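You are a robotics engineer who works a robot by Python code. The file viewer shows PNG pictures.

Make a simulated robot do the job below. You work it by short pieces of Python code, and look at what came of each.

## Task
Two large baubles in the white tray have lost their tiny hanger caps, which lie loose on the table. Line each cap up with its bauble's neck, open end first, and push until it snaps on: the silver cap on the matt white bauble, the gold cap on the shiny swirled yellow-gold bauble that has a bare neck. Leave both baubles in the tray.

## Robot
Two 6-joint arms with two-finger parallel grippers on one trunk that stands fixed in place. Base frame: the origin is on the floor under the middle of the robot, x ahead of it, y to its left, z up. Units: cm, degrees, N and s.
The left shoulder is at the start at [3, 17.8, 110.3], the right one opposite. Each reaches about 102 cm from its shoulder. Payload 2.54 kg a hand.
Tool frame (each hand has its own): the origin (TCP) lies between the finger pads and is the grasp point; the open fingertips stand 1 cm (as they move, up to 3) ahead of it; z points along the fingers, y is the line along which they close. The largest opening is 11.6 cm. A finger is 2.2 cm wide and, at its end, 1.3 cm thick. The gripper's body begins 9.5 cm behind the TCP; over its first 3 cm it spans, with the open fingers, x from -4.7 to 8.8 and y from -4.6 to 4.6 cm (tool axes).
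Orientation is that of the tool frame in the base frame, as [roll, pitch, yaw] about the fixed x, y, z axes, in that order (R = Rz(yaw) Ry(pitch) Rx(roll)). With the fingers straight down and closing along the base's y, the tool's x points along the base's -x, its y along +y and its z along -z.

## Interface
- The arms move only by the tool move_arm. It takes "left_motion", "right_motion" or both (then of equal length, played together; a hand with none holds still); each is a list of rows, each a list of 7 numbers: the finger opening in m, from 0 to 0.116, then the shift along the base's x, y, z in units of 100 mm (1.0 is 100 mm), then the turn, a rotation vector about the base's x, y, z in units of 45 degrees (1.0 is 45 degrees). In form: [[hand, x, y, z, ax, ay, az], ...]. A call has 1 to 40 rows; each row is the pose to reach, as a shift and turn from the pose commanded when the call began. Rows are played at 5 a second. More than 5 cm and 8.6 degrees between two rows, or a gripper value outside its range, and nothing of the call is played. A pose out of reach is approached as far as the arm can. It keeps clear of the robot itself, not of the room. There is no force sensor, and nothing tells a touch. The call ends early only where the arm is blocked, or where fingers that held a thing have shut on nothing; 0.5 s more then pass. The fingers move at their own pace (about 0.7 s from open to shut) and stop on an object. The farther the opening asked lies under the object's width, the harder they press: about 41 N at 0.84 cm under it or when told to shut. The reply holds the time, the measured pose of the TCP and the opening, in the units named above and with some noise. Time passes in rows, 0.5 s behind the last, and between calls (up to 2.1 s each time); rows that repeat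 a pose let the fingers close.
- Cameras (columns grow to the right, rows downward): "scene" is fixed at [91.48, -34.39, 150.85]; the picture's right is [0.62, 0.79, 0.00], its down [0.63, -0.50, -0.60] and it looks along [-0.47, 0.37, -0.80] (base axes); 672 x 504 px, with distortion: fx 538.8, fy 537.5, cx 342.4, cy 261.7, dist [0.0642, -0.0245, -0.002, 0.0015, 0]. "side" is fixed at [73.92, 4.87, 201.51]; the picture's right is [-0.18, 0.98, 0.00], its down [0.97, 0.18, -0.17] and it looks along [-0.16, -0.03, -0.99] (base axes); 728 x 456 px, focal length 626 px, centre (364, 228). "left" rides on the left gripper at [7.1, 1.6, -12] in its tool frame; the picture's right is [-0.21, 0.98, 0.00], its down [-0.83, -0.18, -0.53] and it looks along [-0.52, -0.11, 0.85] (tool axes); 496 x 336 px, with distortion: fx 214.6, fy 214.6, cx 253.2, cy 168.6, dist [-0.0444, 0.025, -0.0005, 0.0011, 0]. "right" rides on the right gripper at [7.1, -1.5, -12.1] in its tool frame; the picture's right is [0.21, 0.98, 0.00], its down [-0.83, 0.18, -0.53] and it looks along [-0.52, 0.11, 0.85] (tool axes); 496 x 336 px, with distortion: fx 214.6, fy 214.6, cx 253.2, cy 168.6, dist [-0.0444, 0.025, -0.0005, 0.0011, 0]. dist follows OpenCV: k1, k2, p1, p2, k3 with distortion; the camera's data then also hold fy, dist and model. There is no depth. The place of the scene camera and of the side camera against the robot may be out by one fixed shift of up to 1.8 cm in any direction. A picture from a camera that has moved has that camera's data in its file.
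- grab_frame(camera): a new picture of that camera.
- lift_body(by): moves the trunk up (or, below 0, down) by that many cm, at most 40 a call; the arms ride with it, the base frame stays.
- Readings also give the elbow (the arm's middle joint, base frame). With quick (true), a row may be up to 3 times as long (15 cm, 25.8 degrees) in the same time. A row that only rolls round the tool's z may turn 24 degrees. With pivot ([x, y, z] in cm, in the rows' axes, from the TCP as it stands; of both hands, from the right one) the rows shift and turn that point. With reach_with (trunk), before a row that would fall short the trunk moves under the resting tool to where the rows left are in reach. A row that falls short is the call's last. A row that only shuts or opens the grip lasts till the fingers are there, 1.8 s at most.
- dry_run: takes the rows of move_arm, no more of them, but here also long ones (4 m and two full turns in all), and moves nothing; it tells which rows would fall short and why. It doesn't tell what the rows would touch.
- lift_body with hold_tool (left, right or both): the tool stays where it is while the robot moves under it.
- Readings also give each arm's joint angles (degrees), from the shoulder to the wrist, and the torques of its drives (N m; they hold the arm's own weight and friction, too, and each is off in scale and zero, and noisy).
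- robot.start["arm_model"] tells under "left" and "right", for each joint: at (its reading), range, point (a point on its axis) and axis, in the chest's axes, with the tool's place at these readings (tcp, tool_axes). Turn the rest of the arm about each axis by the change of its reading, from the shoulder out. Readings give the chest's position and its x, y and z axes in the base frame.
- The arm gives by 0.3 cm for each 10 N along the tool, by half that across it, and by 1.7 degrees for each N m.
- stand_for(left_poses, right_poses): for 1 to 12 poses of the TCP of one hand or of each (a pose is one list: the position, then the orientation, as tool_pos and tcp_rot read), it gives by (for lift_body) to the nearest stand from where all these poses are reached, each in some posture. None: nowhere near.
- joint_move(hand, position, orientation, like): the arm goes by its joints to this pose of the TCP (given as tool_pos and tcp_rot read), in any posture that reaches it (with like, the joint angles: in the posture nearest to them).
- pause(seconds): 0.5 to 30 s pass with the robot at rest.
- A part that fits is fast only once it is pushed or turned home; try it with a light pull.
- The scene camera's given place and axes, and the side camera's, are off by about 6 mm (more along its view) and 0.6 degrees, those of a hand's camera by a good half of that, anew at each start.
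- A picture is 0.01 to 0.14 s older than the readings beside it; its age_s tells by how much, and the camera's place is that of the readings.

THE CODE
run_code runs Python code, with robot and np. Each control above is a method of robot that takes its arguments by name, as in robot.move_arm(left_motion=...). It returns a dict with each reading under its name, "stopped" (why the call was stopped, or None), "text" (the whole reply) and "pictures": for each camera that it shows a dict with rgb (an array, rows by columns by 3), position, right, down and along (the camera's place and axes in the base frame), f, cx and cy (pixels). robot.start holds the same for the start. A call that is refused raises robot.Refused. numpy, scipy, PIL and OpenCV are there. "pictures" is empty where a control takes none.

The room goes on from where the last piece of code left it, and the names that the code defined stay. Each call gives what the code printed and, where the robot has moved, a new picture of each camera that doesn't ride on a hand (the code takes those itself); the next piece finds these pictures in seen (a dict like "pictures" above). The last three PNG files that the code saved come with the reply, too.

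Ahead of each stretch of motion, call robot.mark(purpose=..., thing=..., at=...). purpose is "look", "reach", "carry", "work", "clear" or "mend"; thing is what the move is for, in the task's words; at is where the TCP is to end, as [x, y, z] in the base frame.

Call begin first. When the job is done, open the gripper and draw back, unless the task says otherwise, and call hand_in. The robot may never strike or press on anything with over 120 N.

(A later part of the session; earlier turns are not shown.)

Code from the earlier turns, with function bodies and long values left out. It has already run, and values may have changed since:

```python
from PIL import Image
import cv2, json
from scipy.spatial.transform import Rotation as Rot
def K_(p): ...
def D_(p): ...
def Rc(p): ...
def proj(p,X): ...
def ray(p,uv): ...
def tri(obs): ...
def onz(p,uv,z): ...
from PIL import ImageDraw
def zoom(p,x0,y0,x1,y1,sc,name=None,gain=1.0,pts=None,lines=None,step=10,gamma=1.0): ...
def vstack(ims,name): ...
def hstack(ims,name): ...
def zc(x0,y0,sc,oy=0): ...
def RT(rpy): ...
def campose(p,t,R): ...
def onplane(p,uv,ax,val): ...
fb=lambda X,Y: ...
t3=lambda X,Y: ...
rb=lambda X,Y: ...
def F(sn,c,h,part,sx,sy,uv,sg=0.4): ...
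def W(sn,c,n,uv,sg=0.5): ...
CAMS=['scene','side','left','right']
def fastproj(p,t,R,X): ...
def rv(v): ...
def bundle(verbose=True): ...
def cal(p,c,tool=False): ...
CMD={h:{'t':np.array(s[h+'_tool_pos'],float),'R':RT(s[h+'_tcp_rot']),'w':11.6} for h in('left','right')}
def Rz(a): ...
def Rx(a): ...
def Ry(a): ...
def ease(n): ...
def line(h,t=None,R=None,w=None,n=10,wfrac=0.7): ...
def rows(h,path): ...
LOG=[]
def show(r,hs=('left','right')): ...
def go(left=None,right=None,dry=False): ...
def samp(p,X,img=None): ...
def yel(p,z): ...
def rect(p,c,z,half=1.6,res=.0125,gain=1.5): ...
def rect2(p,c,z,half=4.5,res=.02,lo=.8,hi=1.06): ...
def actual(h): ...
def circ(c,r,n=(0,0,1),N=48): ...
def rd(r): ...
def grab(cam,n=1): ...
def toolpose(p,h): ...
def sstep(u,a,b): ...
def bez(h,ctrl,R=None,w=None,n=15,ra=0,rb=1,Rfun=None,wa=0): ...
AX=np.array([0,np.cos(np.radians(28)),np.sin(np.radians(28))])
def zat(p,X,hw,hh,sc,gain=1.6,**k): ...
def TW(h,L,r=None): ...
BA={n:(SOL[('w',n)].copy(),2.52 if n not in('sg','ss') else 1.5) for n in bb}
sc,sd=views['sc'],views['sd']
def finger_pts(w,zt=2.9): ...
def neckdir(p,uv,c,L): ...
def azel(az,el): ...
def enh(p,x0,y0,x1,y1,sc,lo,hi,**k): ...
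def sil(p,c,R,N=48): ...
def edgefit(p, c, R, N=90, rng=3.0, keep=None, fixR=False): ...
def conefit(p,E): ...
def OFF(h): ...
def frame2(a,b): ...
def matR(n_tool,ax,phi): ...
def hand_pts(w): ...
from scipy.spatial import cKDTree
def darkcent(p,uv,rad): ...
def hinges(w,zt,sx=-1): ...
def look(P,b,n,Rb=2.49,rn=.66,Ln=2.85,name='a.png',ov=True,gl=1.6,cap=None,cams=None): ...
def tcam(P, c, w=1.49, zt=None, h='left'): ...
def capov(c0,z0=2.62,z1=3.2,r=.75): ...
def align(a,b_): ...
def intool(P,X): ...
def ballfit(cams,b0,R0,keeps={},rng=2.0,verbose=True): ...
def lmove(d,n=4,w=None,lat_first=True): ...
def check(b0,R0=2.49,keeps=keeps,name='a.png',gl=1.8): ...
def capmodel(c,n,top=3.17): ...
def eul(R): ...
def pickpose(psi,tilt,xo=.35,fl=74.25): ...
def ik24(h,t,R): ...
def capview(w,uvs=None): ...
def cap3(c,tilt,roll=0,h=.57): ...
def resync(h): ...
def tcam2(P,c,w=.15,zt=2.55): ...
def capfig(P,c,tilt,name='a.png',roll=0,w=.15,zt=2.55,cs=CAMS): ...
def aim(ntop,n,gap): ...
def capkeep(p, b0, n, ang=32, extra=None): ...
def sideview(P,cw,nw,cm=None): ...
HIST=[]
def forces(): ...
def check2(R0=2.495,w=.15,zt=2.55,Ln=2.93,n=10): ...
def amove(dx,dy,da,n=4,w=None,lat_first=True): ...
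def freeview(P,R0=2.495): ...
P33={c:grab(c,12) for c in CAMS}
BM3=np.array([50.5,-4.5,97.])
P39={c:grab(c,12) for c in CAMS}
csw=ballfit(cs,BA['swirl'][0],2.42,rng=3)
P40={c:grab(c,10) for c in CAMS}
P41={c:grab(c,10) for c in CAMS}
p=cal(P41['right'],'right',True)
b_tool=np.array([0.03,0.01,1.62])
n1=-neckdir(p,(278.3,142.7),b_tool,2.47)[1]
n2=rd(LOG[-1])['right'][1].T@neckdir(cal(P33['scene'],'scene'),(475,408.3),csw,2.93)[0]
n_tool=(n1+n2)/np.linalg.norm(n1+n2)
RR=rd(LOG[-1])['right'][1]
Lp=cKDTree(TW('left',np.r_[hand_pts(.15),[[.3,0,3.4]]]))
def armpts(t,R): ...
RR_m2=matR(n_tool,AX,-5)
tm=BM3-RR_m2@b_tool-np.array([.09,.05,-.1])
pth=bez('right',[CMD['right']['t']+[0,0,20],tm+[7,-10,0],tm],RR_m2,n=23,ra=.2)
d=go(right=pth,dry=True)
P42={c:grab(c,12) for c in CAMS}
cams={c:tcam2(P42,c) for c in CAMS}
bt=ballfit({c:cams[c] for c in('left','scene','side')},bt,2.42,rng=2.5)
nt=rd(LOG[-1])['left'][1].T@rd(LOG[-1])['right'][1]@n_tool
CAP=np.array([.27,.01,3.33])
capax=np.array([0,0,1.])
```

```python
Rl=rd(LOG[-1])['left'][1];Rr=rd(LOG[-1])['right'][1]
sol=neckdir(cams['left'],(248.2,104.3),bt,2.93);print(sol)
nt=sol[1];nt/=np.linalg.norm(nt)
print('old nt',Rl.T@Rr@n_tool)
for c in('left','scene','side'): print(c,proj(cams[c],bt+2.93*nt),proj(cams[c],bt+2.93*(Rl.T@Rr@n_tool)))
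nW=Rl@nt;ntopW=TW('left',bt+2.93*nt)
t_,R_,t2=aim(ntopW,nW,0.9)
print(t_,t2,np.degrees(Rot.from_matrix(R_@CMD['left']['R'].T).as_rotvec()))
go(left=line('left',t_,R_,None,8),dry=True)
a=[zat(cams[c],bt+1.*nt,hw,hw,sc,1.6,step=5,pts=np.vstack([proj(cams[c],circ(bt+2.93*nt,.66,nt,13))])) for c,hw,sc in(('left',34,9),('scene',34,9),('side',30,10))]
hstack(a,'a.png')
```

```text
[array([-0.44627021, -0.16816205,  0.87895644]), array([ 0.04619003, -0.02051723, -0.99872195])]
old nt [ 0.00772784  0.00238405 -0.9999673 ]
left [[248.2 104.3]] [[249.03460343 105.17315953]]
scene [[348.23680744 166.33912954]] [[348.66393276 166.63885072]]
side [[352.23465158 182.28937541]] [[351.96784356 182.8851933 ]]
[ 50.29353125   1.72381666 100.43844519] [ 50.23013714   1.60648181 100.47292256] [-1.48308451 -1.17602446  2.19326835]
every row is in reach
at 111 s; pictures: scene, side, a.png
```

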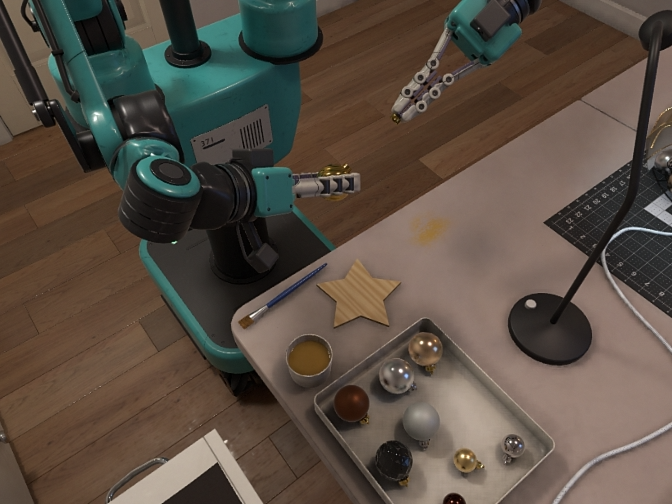

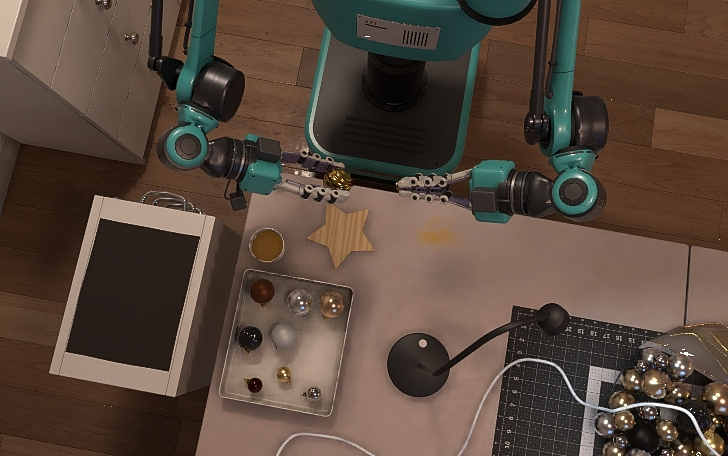

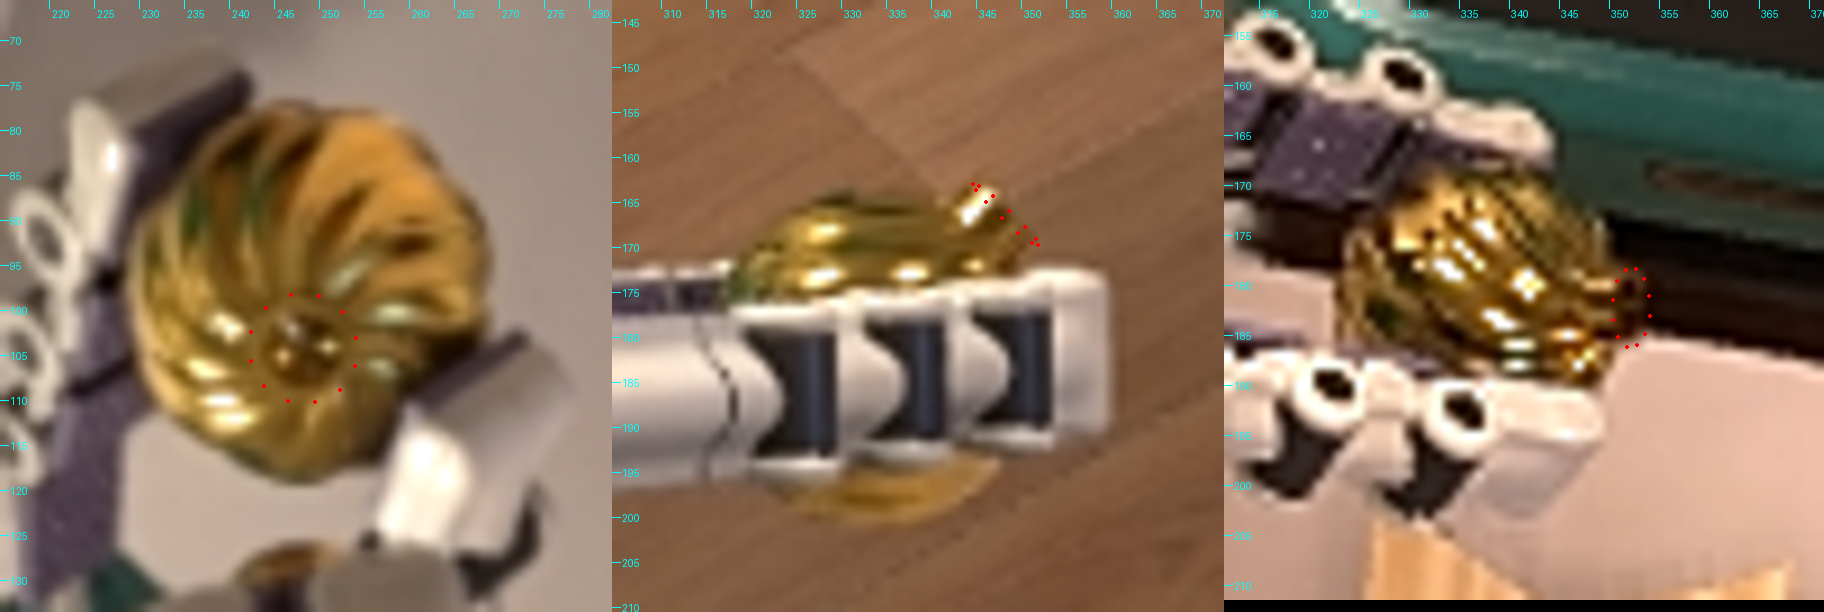

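```python
n_tool=Rr.T@nW
tr,Rr=rd(LOG[-1])['right']
RP=tr+finger_pts(4.94,2.9)@Rr.T
for gap in(0.9,0,-0.35,-0.6):
    t_a,R_a,t2a=aim(ntopW,nW,gap);R2=R_a@CMD['left']['R'].T@Rl
    for w in(.15,.8,1.3,2.5):
        LP=t2a+finger_pts(w,2.55)@R2.T
        d,i=cKDTree(RP).query(LP);k=d.argmin();print(gap,w,d.min().round(2),finger_pts(w,2.55)[k].round(1),finger_pts(4.94,2.9)[i[k]].round(1))
a=[zat(cams[c],bt+1.*nt,hw,hw,sc,1.6,step=5,pts=proj(cams[c],intool(P42,RP[(finger_pts(4.94,2.9)[:,2]>2.85)]))) for c,hw,sc in(('left',40,7),('scene',34,9),('side',30,10))]
hstack(a,'a.png')
```

```text
0.9 0.15 1.53 [-1.2  1.4  2.6] [-1.2 -3.8  2.9]
0.9 0.8 1.43 [-1.2  1.7  2.6] [-1.2 -3.8  2.9]
0.9 1.3 1.41 [-1.2  2.   2.6] [-1.2 -3.8  2.9]
0.9 2.5 1.41 [-1.2  1.9  2.6] [-1.2 -3.8  2.9]
0 0.15 0.74 [-1.2  1.4  2.6] [-1.2 -3.4  2.9]
0 0.8 0.62 [-1.2  1.7  2.6] [-1.2 -3.4  2.9]
0 1.3 0.63 [-1.2  2.   2.6] [-1.2 -3.8  2.9]
0 2.5 0.63 [-1.2  1.9  2.6] [-1.2 -3.8  2.9]
-0.35 0.15 0.43 [-1.2  1.4  2.6] [-1.2 -3.1  2.9]
-0.35 0.8 0.33 [-1.2  1.7  2.6] [-1.2 -3.4  2.9]
-0.35 1.3 0.36 [-1.2  1.6  2.6] [-1.2 -3.4  2.9]
-0.35 2.5 0.34 [-1.2  1.9  2.6] [-1.2 -3.4  2.9]
-0.6 0.15 0.25 [-1.2  1.4  2.6] [-1.2 -3.1  2.9]
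-0.6 0.8 0.16 [-1.2  1.7  2.6] [-1.2 -3.1  2.9]
-0.6 1.3 0.12 [-1.2  1.6  2.6] [-1.2 -3.1  2.9]
-0.6 2.5 0.12 [-1.2  1.6  2.6] [-1.2 -3.1  2.9]
at 111 s; pictures: a.png
```

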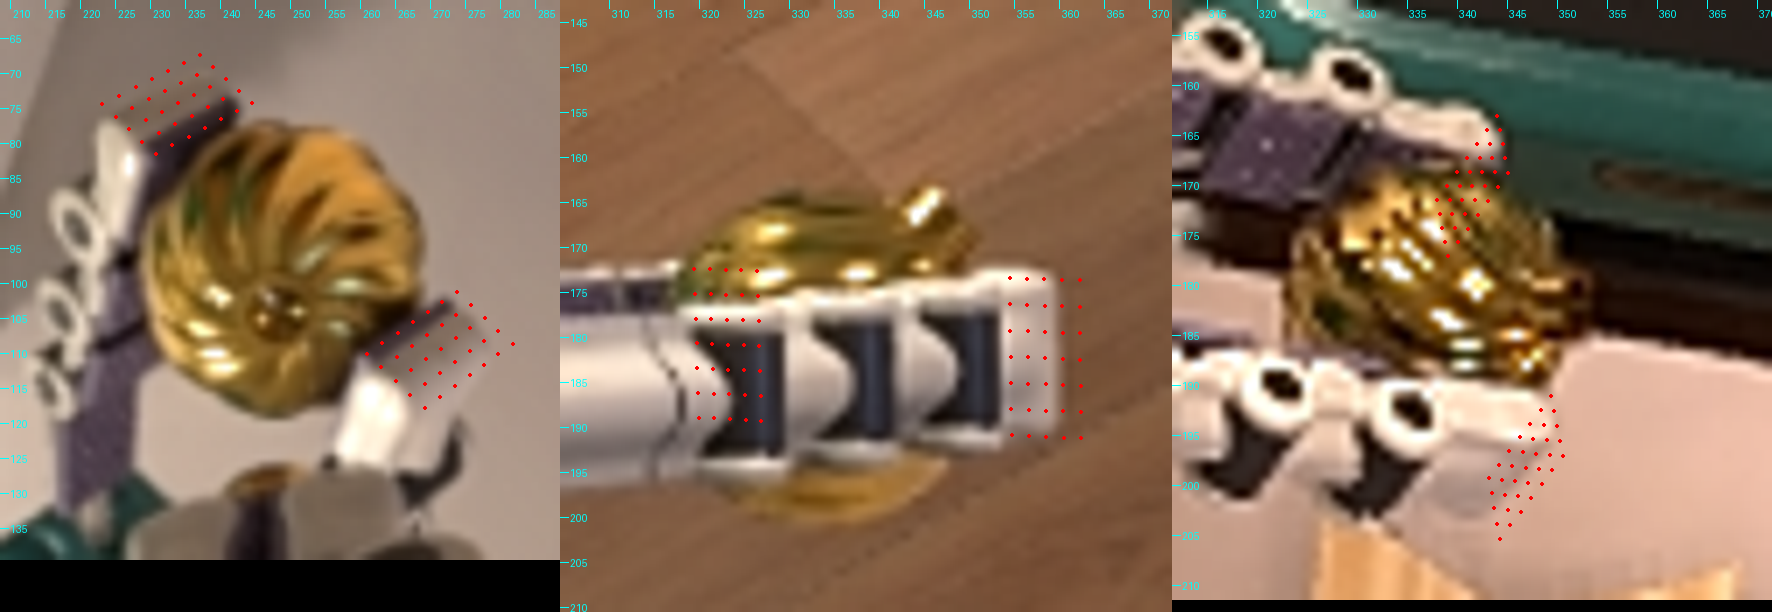

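```python
t_,R_,t2=aim(ntopW,nW,0.9)
robot.mark(purpose='carry',thing='gold cap',at=[float(v) for v in t2])
r=go(left=line('left',t_,R_,None,8))
P43,cams,bt,d=check2(2.43)
TAU0={h:np.array(LOG[-1][h+'_joint torques']) for h in('left','right')};print(TAU0)
nt=rd(LOG[-1])['left'][1].T@rd(LOG[-1])['right'][1]@n_tool
a=[zat(cams[c],bt+2.5*nt,hw,hw,sc,1.7,step=5,pts=np.vstack([proj(cams[c],circ(bt+2.93*nt,.66,nt,13)),proj(cams[c],circ(CAP,.75,capax,13))])) for c,hw,sc in(('left',34,9),('scene',22,14),('side',20,15))]
hstack(a,'b.png')
```

```text
t 112.9 stopped None
left [50.26, 1.73, 100.49] [-132.1, 48.0, 149.0] w 0.15 err [-0.03  0.01  0.05] [0.16 0.03 0.11] 
   q [7.2, 23.6, 0.0, 137.6, 63.3, 93.7, -58.4] tau [-0.2, -18.36, 0.75, -9.85, 1.69, 0.08, 0.0]
right [50.53, -6.02, 97.86] [-139.4, 49.0, -36.3] w 4.94 err [ 0.01 -0.08 -0.07] [-0.22  0.05  0.15] 
   q [10.8, 29.7, 0.0, 136.7, 59.1, 103.6, -127.7] tau [2.49, -23.15, -1.7, -6.71, 1.41, 0.16, -0.49]
ball [ 0.351 -0.018  7.24   2.428] {'left': 58, 'scene': 39, 'side': 64} 0.58
by readings [ 0.29 -0.01  7.24] | neck top from cap rim: lateral 0.075 -0.025 axial 0.980 | ball axial 3.910 ang [-0.1  0.1]
{'left': array([ -0.2 , -18.36,   0.75,  -9.85,   1.69,   0.08,   0.  ]), 'right': array([  2.49, -23.15,  -1.7 ,  -6.71,   1.41,   0.16,  -0.49])}
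at 113 s; pictures: scene, side, a.png, b.png
```

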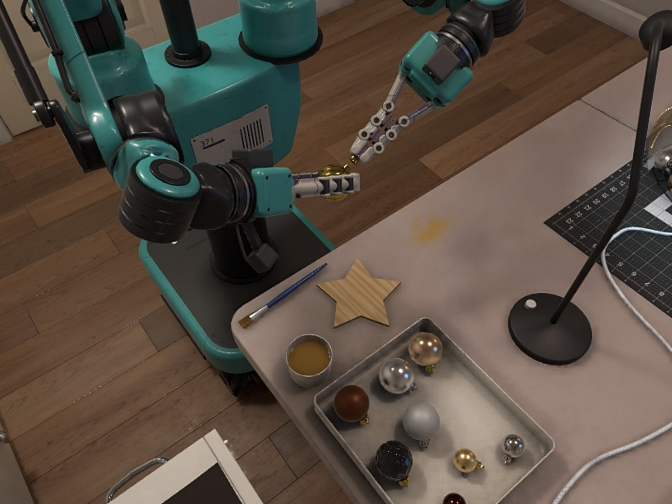

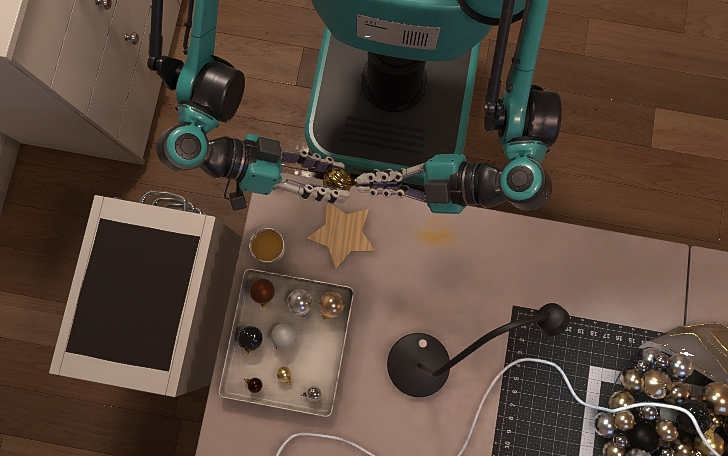

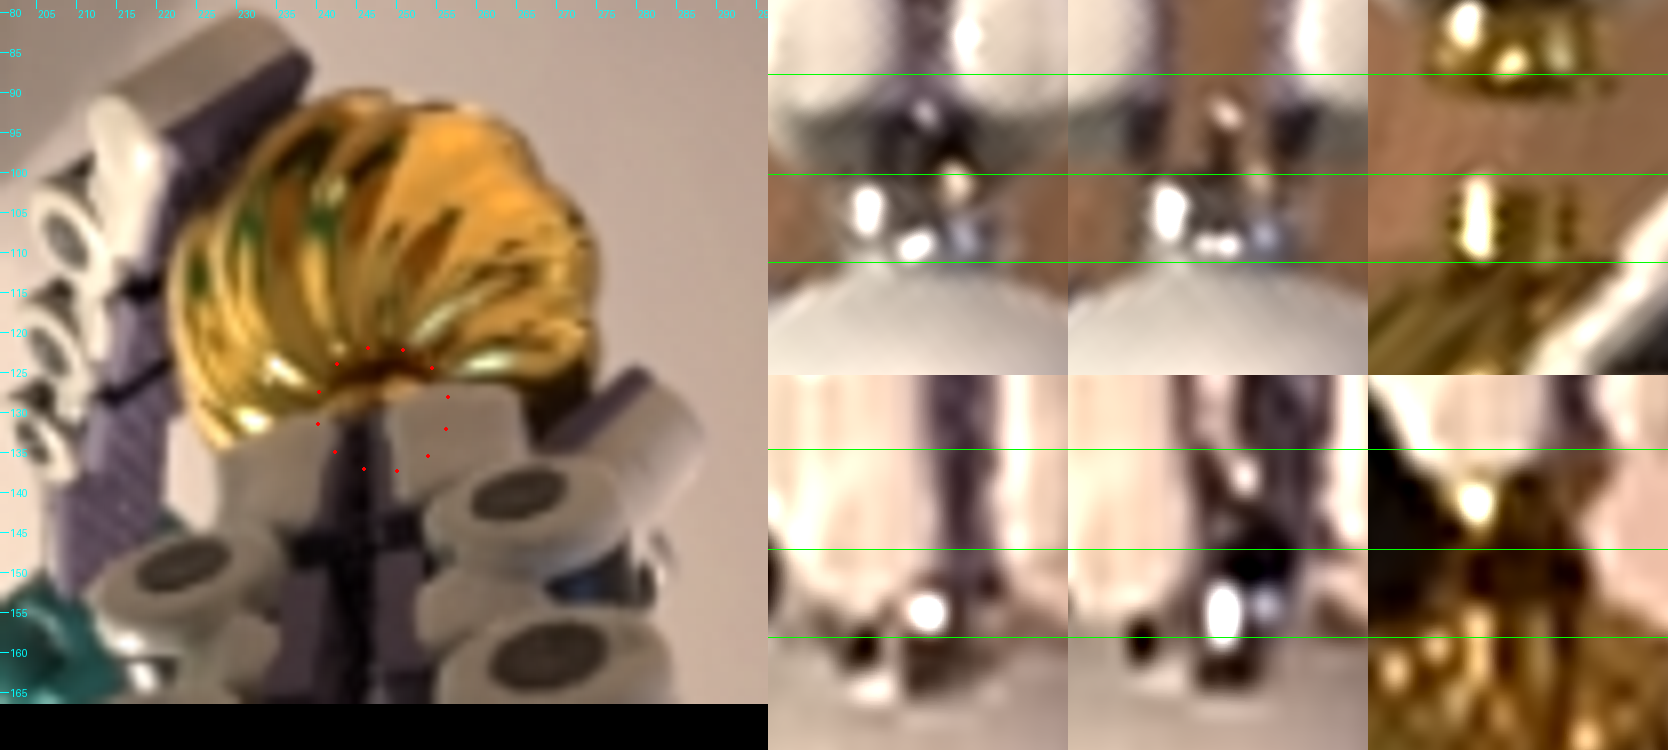

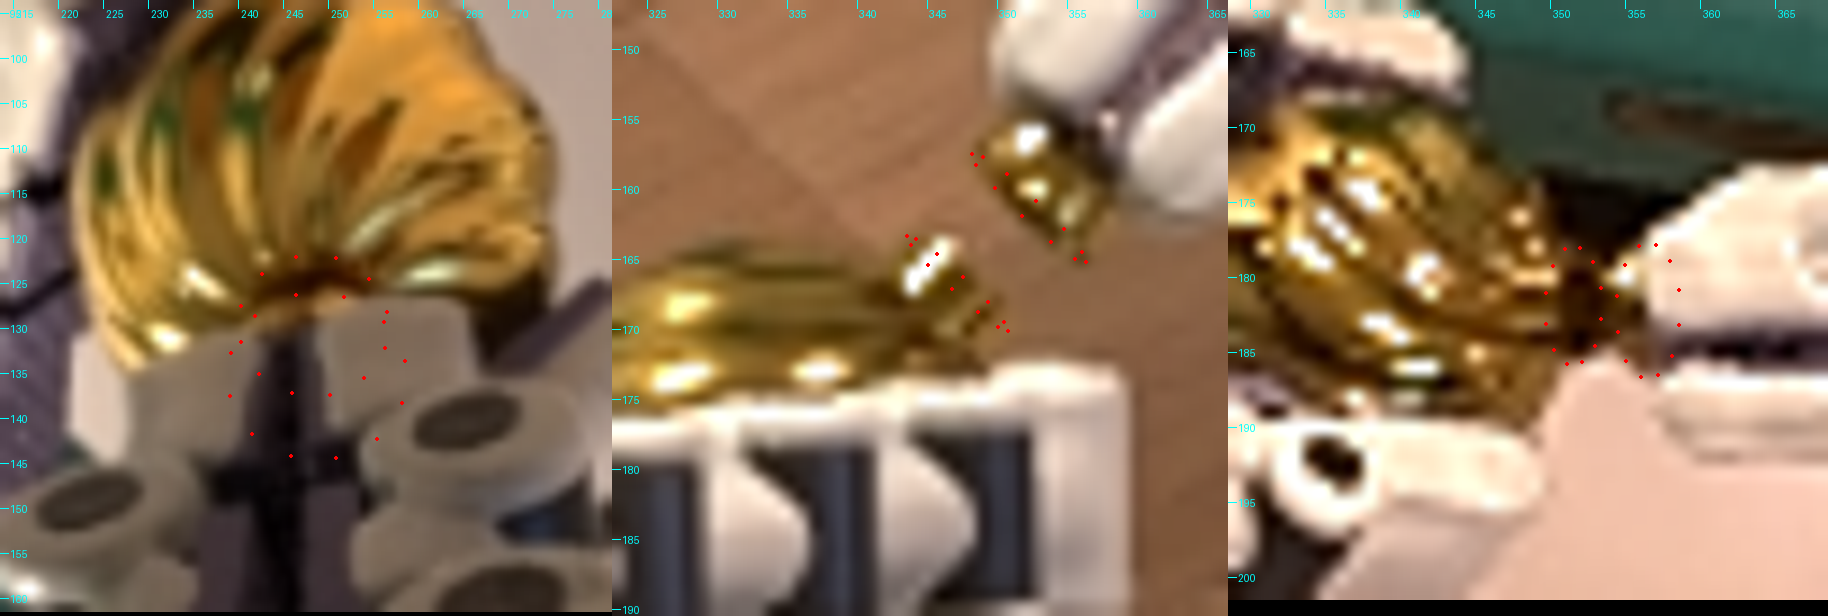

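```python
P43={c:grab(c,24) for c in CAMS};cams={c:tcam(P43,c,.15,2.55) for c in('left','scene','side')}
def strip(p,img,cw,nw,z0=1.8,z1=5.0,hw=1.2,px=.005):
    v=cw-p['position'];v/=np.linalg.norm(v);e1=np.cross(v,nw);e1/=np.linalg.norm(e1)
    A,B=np.meshgrid(np.arange(-hw,hw,px),np.arange(z1,z0,-px));X=cw+A[...,None]*e1+B[...,None]*nw
    uv=fastproj(p,p['position'],Rc(p),X).astype(np.float32)
    return cv2.remap(img.astype(np.float32),uv[...,0],uv[...,1],cv2.INTER_CUBIC),A[0],B[:,0],e1
bg=np.mean([Pk['scene']['rgbf'] for Pk in(P39,P40,P41)],0)
p=cams['scene'];g=p['rgbf'][140:150,325:340].mean((0,1))/bg[140:150,325:340].mean((0,1));print(g)
S1,A_,B_,e1=strip(p,p['rgbf'],bt,nt);S0=strip(p,bg*g,bt,nt)[0];print(e1)
def im_(a): return Image.fromarray(np.clip(a,0,255).astype(np.uint8))
ims=[im_(S1*1.8),im_(np.repeat(np.abs(S1-S0).sum(2,keepdims=True)*3,3,2)),im_(np.repeat((S1[...,2:]/S0[...,2:])*200,3,2))]
for im in ims:
    dd=ImageDraw.Draw(im)
    for z in(2.5,3,3.5,4,4.5): dd.line([0,(5-z)/.005,20,(5-z)/.005],fill=(0,255,0));dd.text((22,(5-z)/.005),str(z),fill=(0,255,0))
    dd.line([240,0,240,640],fill=(255,0,0))
hstack(ims,'a.png')
for z in(2.7,2.8,2.9,4.0,4.1,4.2,4.3):
    i=np.argmin(abs(B_-z));pr=(S1[i,:,2]/S0[i,:,2]);k=np.where(pr<.65)[0];k=k[abs(A_[k])<.95];print(z,A_[k[0]].round(3),A_[k[-1]].round(3),((A_[k[0]]+A_[k[-1]])/2).round(3))
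for a0 in(0,.15,.3):
    j=np.argmin(abs(A_-a0));pr=S1[:,j,2]/S0[:,j,2];s=np.where(np.diff((pr<.6).astype(int)))[0];print(a0,B_[s].round(2))
hstack([zoom(P42['left'],230,112,266,140,20,None,1.8,step=5),zoom(P43['left'],230,112,266,140,20,None,1.8,step=5)],'b.png')
```

```text
[1.40010826 0.76115944 0.59810388]
[-0.0134446   0.99990888  0.00121183]
2.7 -0.595 0.49 -0.053
2.8 -0.615 0.48 -0.068
2.9 -0.6 0.525 -0.038
4.0 -0.74 0.725 -0.008
4.1 -0.75 0.64 -0.055
4.2 -0.745 0.635 -0.055
4.3 -0.725 0.645 -0.04
0 [4.92 4.24 3.99 3.8  3.13]
0.15 [4.83 3.8  3.13 2.63 2.46 2.2  2.03 1.95]
0.3 [4.81 4.45 4.01 3.81 3.21 2.64 2.48 2.26]
at 113 s; pictures: a.png, b.png
```

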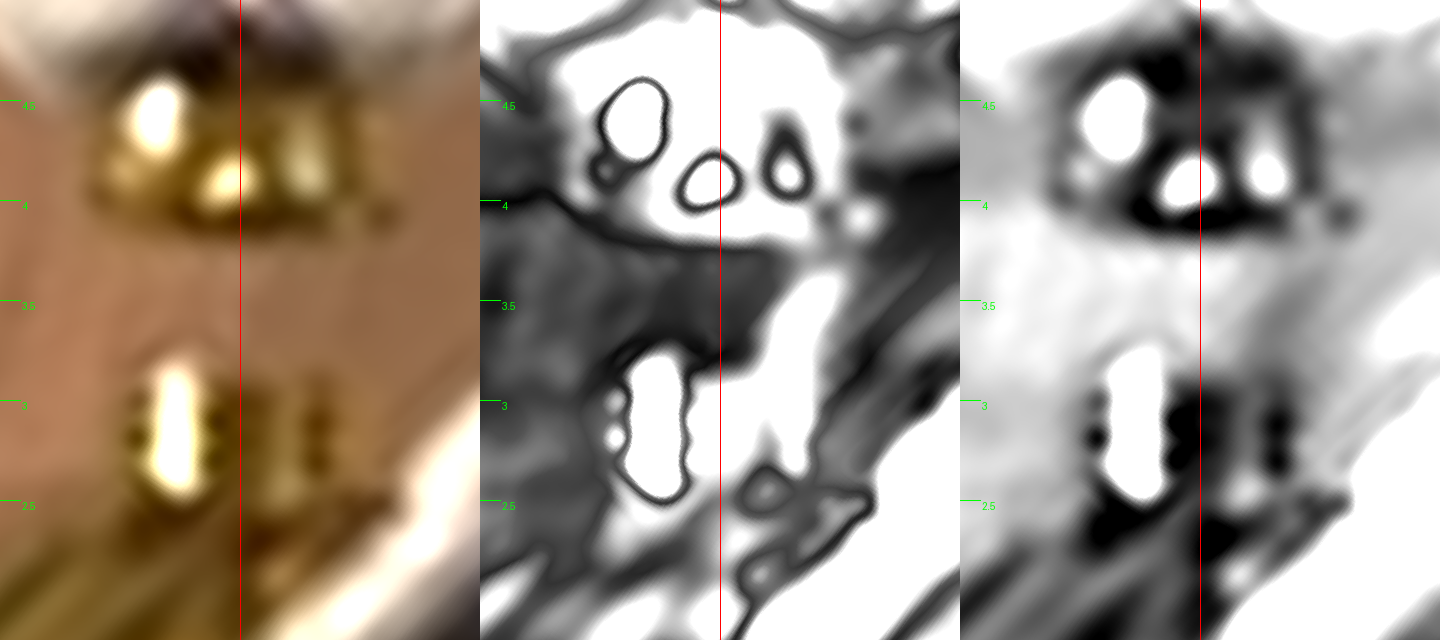

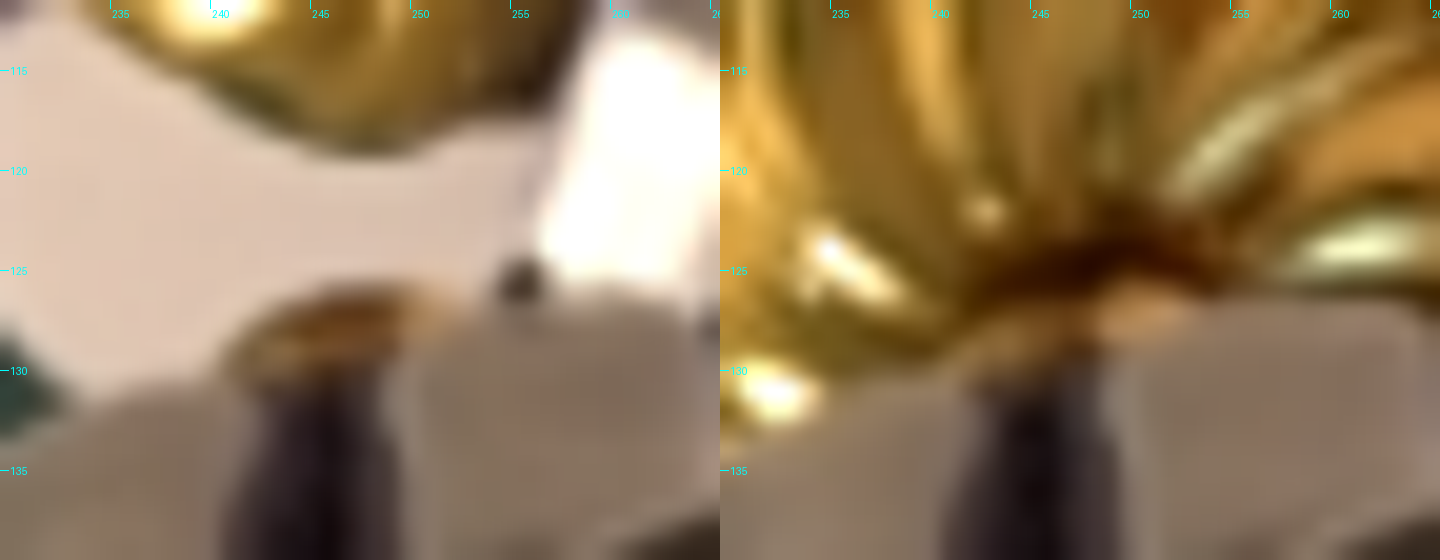

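```python
c42={c:tcam(P42,c,.15,2.55) for c in('left','scene','side')}
bt42=np.array([0.18835234,-0.08951223,14.80406127])
n42=neckdir(c42['left'],(248.2,104.3),bt42,3.08)[1];top42=bt42+3.08*n42
t42,R42=P42['left']['rd']['left'];top43=intool(P43,t42+R42@top42);print(top42,top43,n42)
a=zoom(P42['left'],233,90,263,120,20,None,1.8,step=5,pts=proj(c42['left'],circ(top42,.55,n42,25)))
b=zoom(P43['left'],233,112,263,142,20,None,1.8,step=5,pts=np.vstack([proj(cams['left'],circ(top43,.55,nt,25))]),lines=[proj(cams['left'],circ(CAP,.77,nt,25))],gamma=.7)
c=zat(cams['scene'],top43,15,15,20,1.8,step=5,pts=np.vstack([proj(cams['scene'],circ(top43,.55,nt,25))]),lines=[proj(cams['scene'],circ(CAP,.77,nt,25))])
hstack([a,b,c],'a.png')
```

```text
[ 0.36261777 -0.13795649 11.72937678] [ 0.29740937 -0.03292803  4.19619587] [ 0.05657969 -0.01572866 -0.99827419]
at 113 s; pictures: a.png
```

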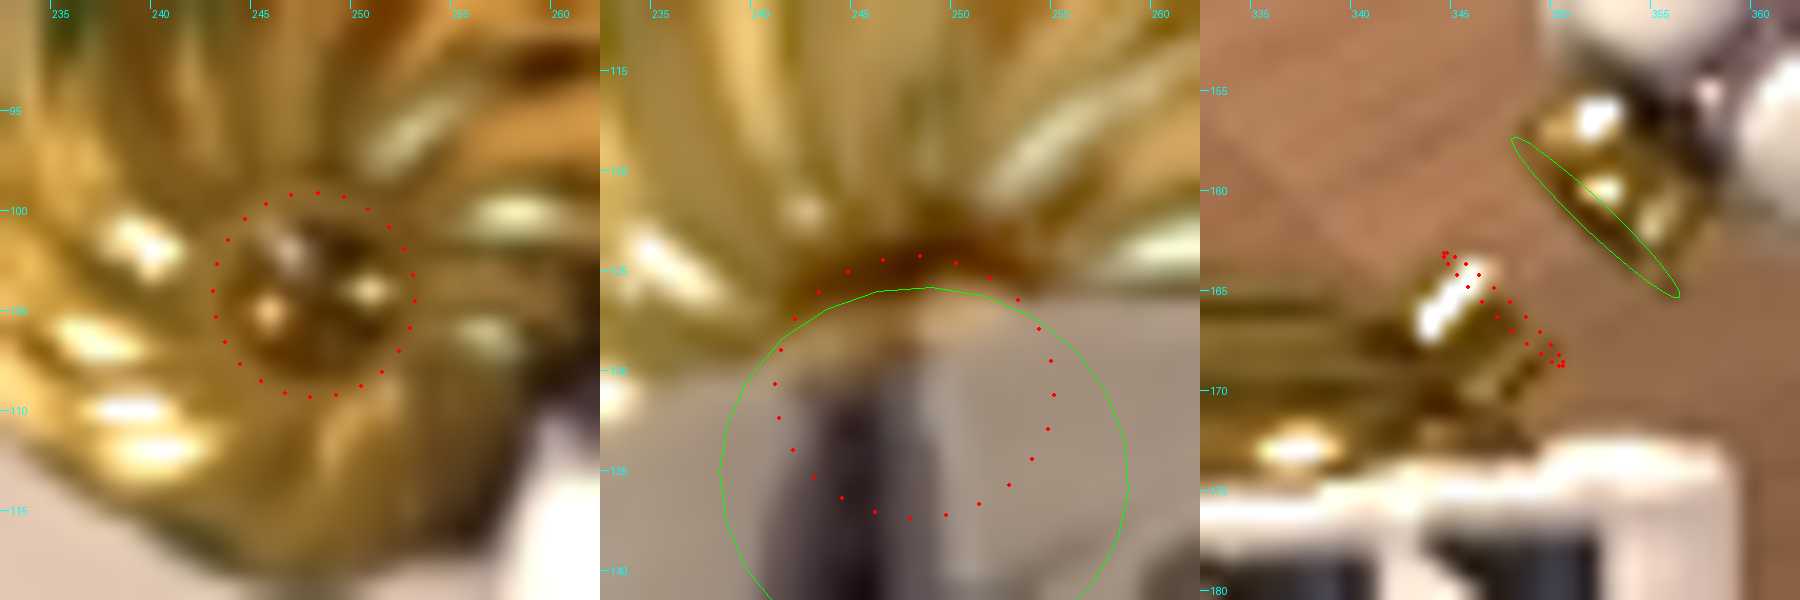

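```python
pth=amove(.06,-.035,1.25,5)
robot.mark(purpose='work',thing='gold cap',at=[float(v) for v in pth[-1][0]+OFF('left')])
r=go(left=pth);print(forces())
P44,cams,bt,d=check2(2.43)
nt=rd(LOG[-1])['left'][1].T@rd(LOG[-1])['right'][1]@n_tool
a=[zat(cams[c],bt+2.5*nt,hw,hw,sc,1.7,step=5) for c,hw,sc in(('left',34,9),('scene',22,14),('side',20,15))]
hstack(a,'b.png')
```

```text
t 114.3 stopped None
left [50.21, 0.72, 100.0] [-132.1, 48.0, 149.0] w 0.15 err [-0.08  0.1   0.15] [0.16 0.03 0.11] 
   q [6.0, 24.1, 0.0, 138.6, 63.3, 92.7, -57.9] tau [-1.04, -18.46, 0.55, -9.46, 1.66, 0.17, -0.01]
right [50.53, -6.05, 97.85] [-139.4, 49.0, -36.3] w 4.94 err [ 0.01 -0.11 -0.08] [-0.22  0.05  0.15] 
   q [10.8, 29.7, 0.0, 136.7, 59.1, 103.7, -127.8] tau [2.48, -23.55, -1.65, -6.79, 1.62, -0.05, -0.5]
{'left': array([-0.84, -0.1 , -0.2 ,  0.39, -0.03,  0.09, -0.01]), 'right': array([-0.01, -0.4 ,  0.05, -0.08,  0.21, -0.21, -0.01])}
ball [0.274 0.028 6.123 2.428] {'left': 57, 'scene': 42, 'side': 61} 0.5
by readings [0.24 0.08 6.15] | neck top from cap rim: lateral -0.002 0.022 axial -0.137 | ball axial 2.793 ang [-0.1  0.1]
at 114 s; pictures: scene, side, a.png, b.png
```

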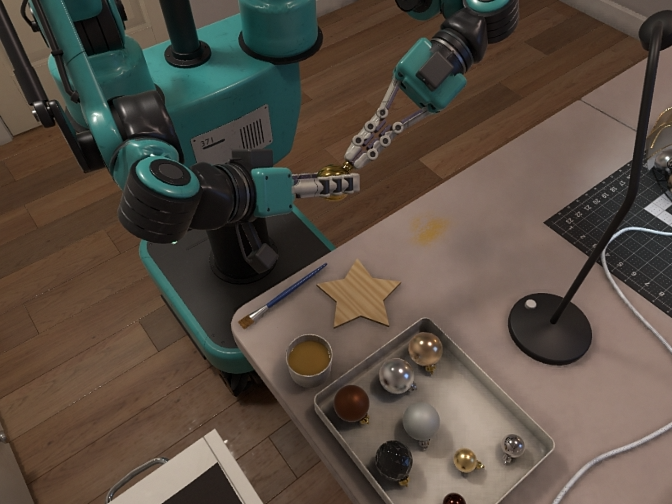

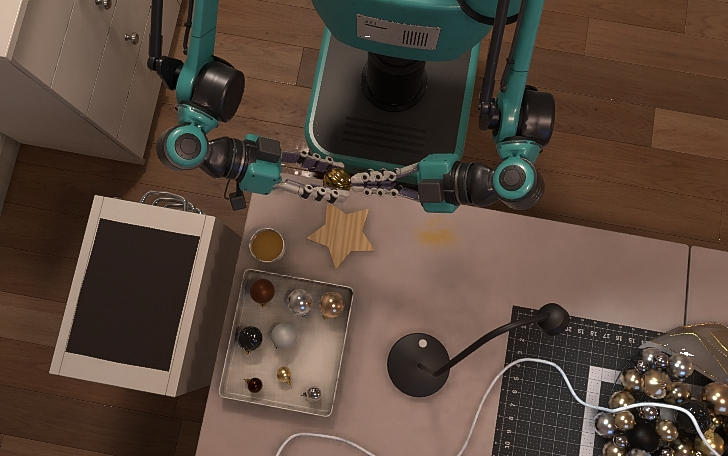

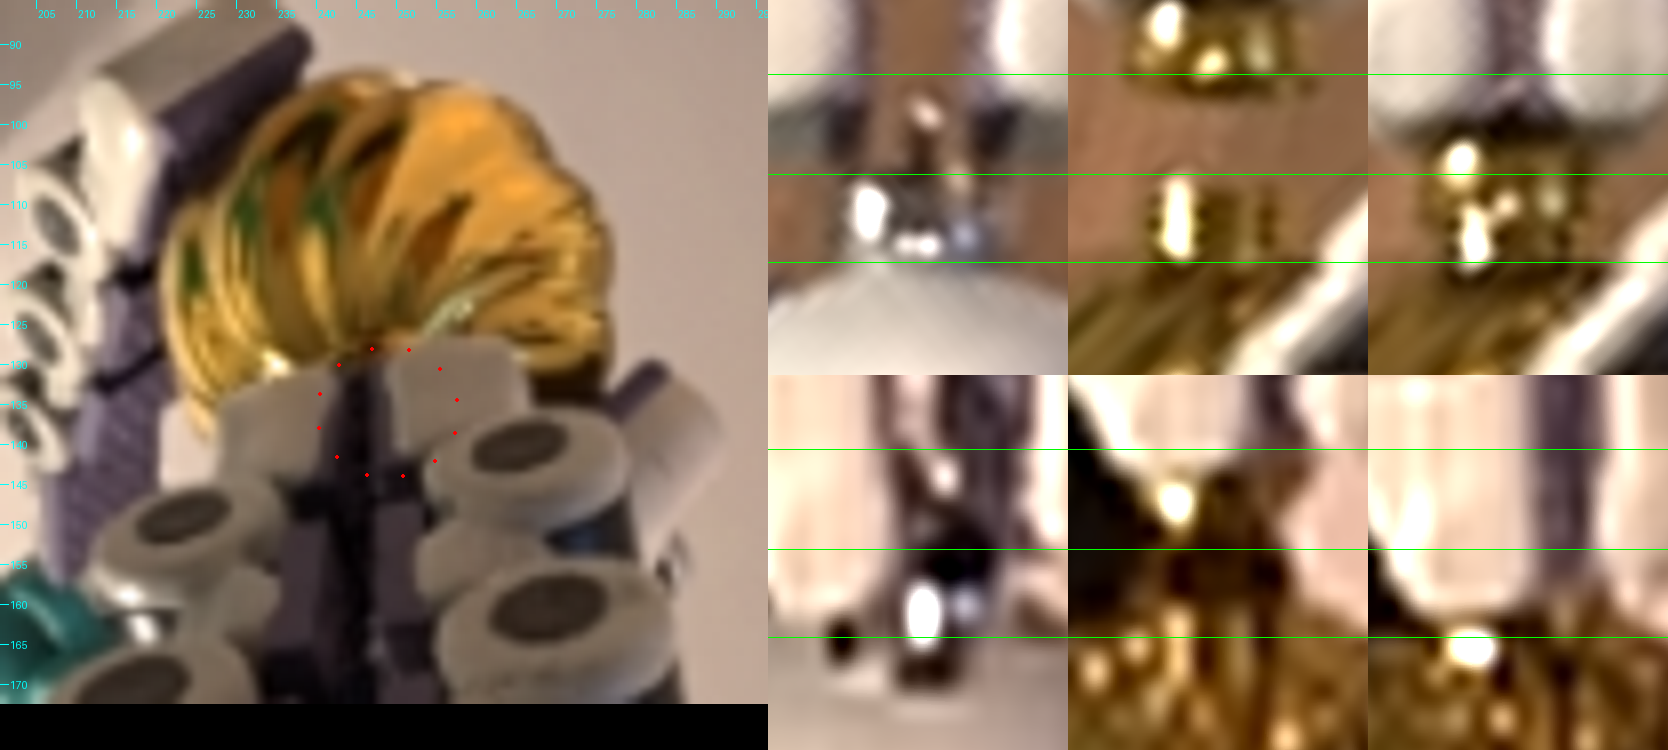

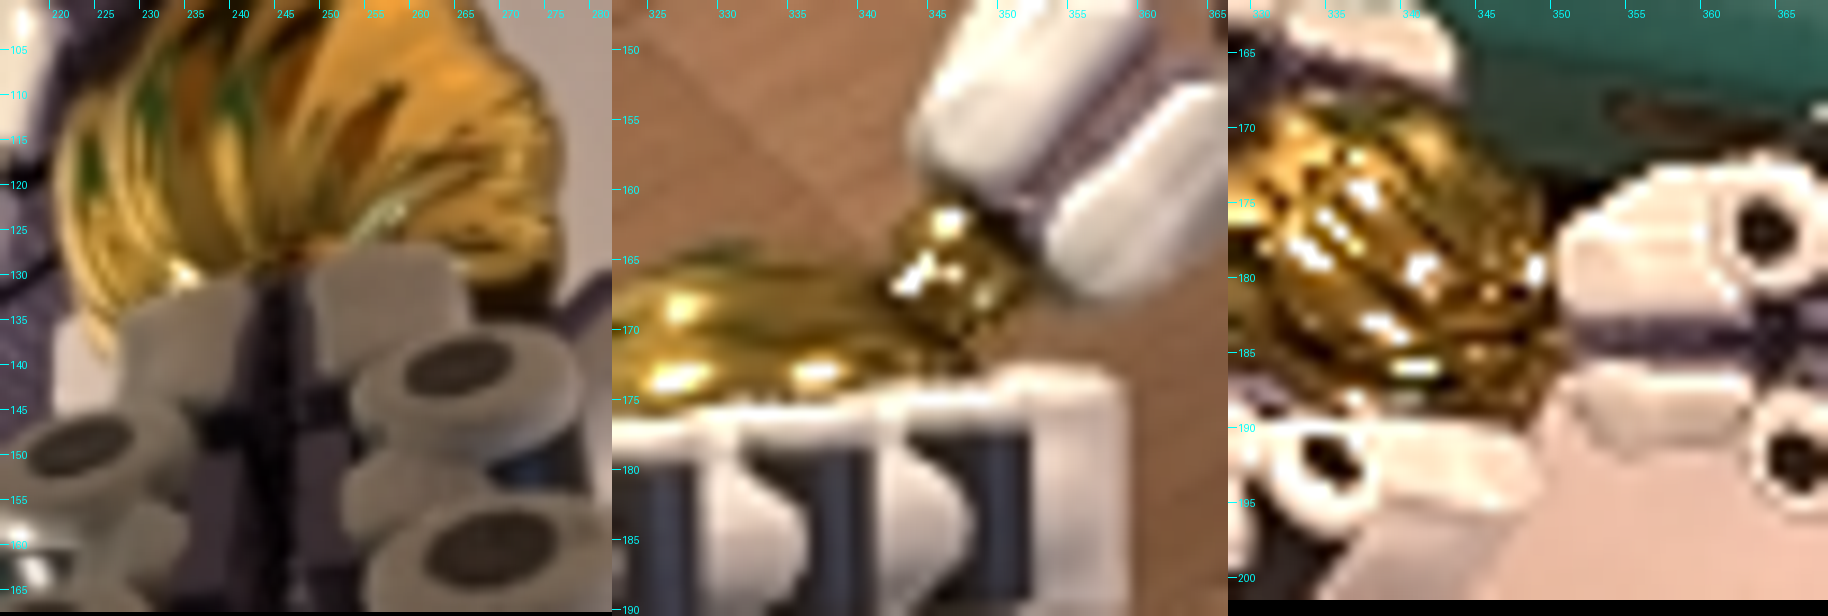

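```python
print(len(HIST))
H=[h.crop((0,0,300,375)) for h in HIST[-12:]]
vstack([hstack(H[:6],None),hstack(H[6:],None)],'a.png')
for k in range(1,len(LOG)):
    r_=LOG[k]
    if 'left_tool_pos' in r_ and r_['left_tool_pos'][2]>95 and r_['right_tool_pos'][2]>95 and r_['left_tool_pos'][1]<5:
        print(k,r_['left_tool_pos'],r_['right_tool_pos'],r_['left_joint torques'],r_['right_joint torques'])
```

```text
7
8 [52.12, 2.69, 101.94] [51.41, -4.65, 98.78] [-0.58, -21.23, 0.68, -10.13, 1.55, 0.07, -0.09] [2.47, -21.94, -1.51, -4.03, 1.57, -0.29, -0.51]
9 [51.99, 1.63, 101.17] [51.48, -4.74, 98.53] [-2.06, -20.78, 0.73, -9.01, 1.69, 0.21, 0.03] [1.53, -22.94, -1.8, -4.2, 2.05, -0.02, -0.55]
10 [51.95, 1.4, 101.0] [51.45, -4.96, 98.55] [-4.0, -20.0, 0.75, -7.46, 1.38, 0.5, 0.0] [-0.18, -23.48, -1.73, -4.51, 3.09, -0.04, -0.41]
11 [51.87, 0.99, 100.87] [51.4, -5.09, 98.45] [-6.04, -20.13, 0.66, -7.83, 1.54, 0.02, 0.03] [-2.17, -25.73, -1.78, -3.88, 3.67, 1.12, -0.49]
12 [51.98, 1.64, 101.22] [51.45, -4.57, 98.72] [2.11, -21.02, 0.5, -11.01, 2.05, -0.33, -0.07] [3.1, -21.57, -1.66, -3.59, 0.79, 0.17, -0.61]
30 [51.59, 2.26, 101.07] [51.57, -5.3, 98.06] [-0.61, -18.43, 0.79, -10.49, 1.71, -0.03, 0.02] [2.45, -20.1, -1.73, -5.42, 1.55, -0.31, -0.51]
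31 [51.71, 1.39, 100.63] [51.56, -5.35, 98.1] [-1.1, -18.35, 0.7, -9.87, 1.62, -0.01, -0.02] [1.72, -21.4, -1.7, -5.72, 1.86, -0.01, -0.48]
32 [51.74, 1.03, 100.38] [51.61, -5.53, 98.05] [-3.86, -18.45, 0.83, -7.76, 1.22, 0.38, -0.05] [-1.24, -21.82, -1.76, -6.18, 3.3, 0.7, -0.49]
33 [51.64, 1.35, 100.56] [51.55, -5.34, 98.11] [0.15, -19.53, 0.86, -10.27, 2.06, 0.15, -0.05] [2.69, -19.1, -1.69, -5.46, 1.33, -0.54, -0.48]
34 [51.61, 1.39, 100.58] [51.58, -5.37, 98.07] [0.11, -18.72, 0.62, -9.94, 1.84, 0.06, -0.05] [2.26, -20.83, -1.7, -5.71, 1.54, -0.27, -0.53]
47 [50.26, 1.73, 100.49] [50.53, -6.02, 97.86] [-0.2, -18.36, 0.75, -9.85, 1.69, 0.08, 0.0] [2.49, -23.15, -1.7, -6.71, 1.41, 0.16, -0.49]
48 [50.21, 0.72, 100.0] [50.53, -6.05, 97.85] [-1.04, -18.46, 0.55, -9.46, 1.66, 0.17, -0.01] [2.48, -23.55, -1.65, -6.79, 1.62, -0.05, -0.5]
at 114 s; pictures: a.png
```

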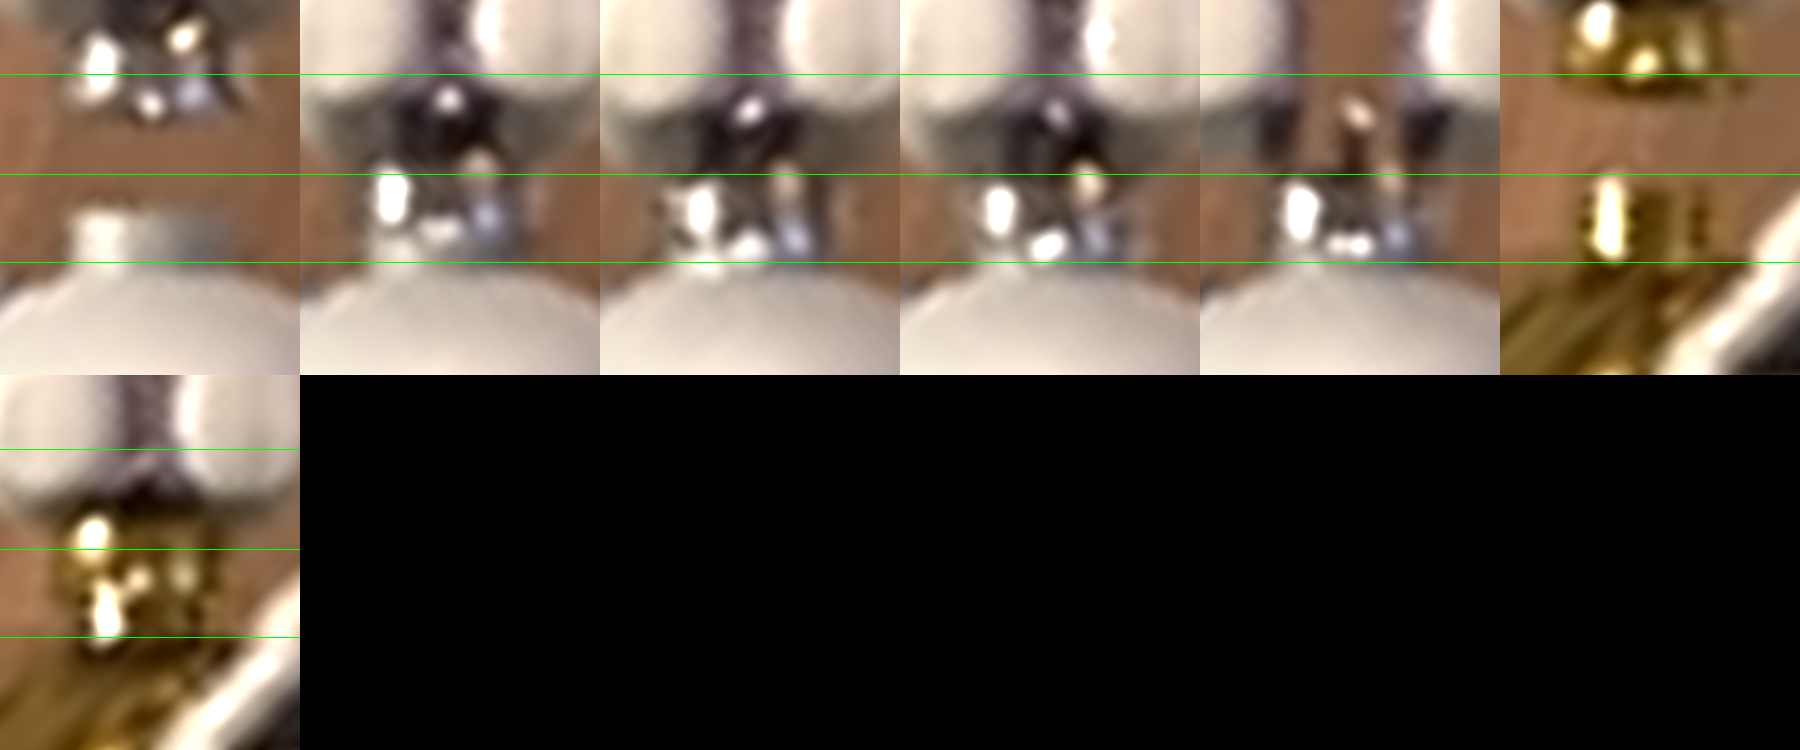

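```python
pth=amove(0,0,0.72,4)
robot.mark(purpose='work',thing='gold cap',at=[float(v) for v in pth[-1][0]+OFF('left')])
r=go(left=pth);print(forces())
P45,cams,bt,d=check2(2.43)
nt=rd(LOG[-1])['left'][1].T@rd(LOG[-1])['right'][1]@n_tool
a=[zat(cams[c],bt+2.5*nt,hw,hw,sc,1.7,step=5) for c,hw,sc in(('left',34,9),('scene',22,14),('side',20,15))]
hstack(a,'b.png')
```

```text
t 115.4 stopped None
left [50.27, 0.34, 99.86] [-132.2, 48.1, 148.9] w 0.15 err [-0.05  0.36  0.33] [ 0.17 -0.09  0.09] 
   q [5.5, 24.3, 0.0, 138.9, 63.3, 92.1, -57.6] tau [-5.1, -18.36, 0.62, -8.1, 1.6, 0.43, 0.04]
right [50.5, -6.41, 97.81] [-140.0, 48.7, -36.6] w 4.94 err [-0.02 -0.47 -0.12] [-0.72  0.05  0.3 ] 
   q [11.0, 29.7, 0.0, 136.5, 58.7, 103.8, -128.0] tau [-1.02, -24.57, -1.53, -7.58, 3.24, 0.0, -0.51]
{'left': array([-4.9 ,  0.  , -0.13,  1.75, -0.09,  0.35,  0.04]), 'right': array([-3.51, -1.42,  0.17, -0.87,  1.83, -0.16, -0.02])}
ball [ 0.282 -0.034  6.046  2.433] {'left': 57, 'scene': 37, 'side': 66} 0.64
by readings [ 0.24 -0.04  6.1 ] | neck top from cap rim: lateral 0.030 -0.031 axial -0.214 | ball axial 2.716 ang [0.4 0.3]
at 115 s; pictures: scene, side, a.png, b.png
```

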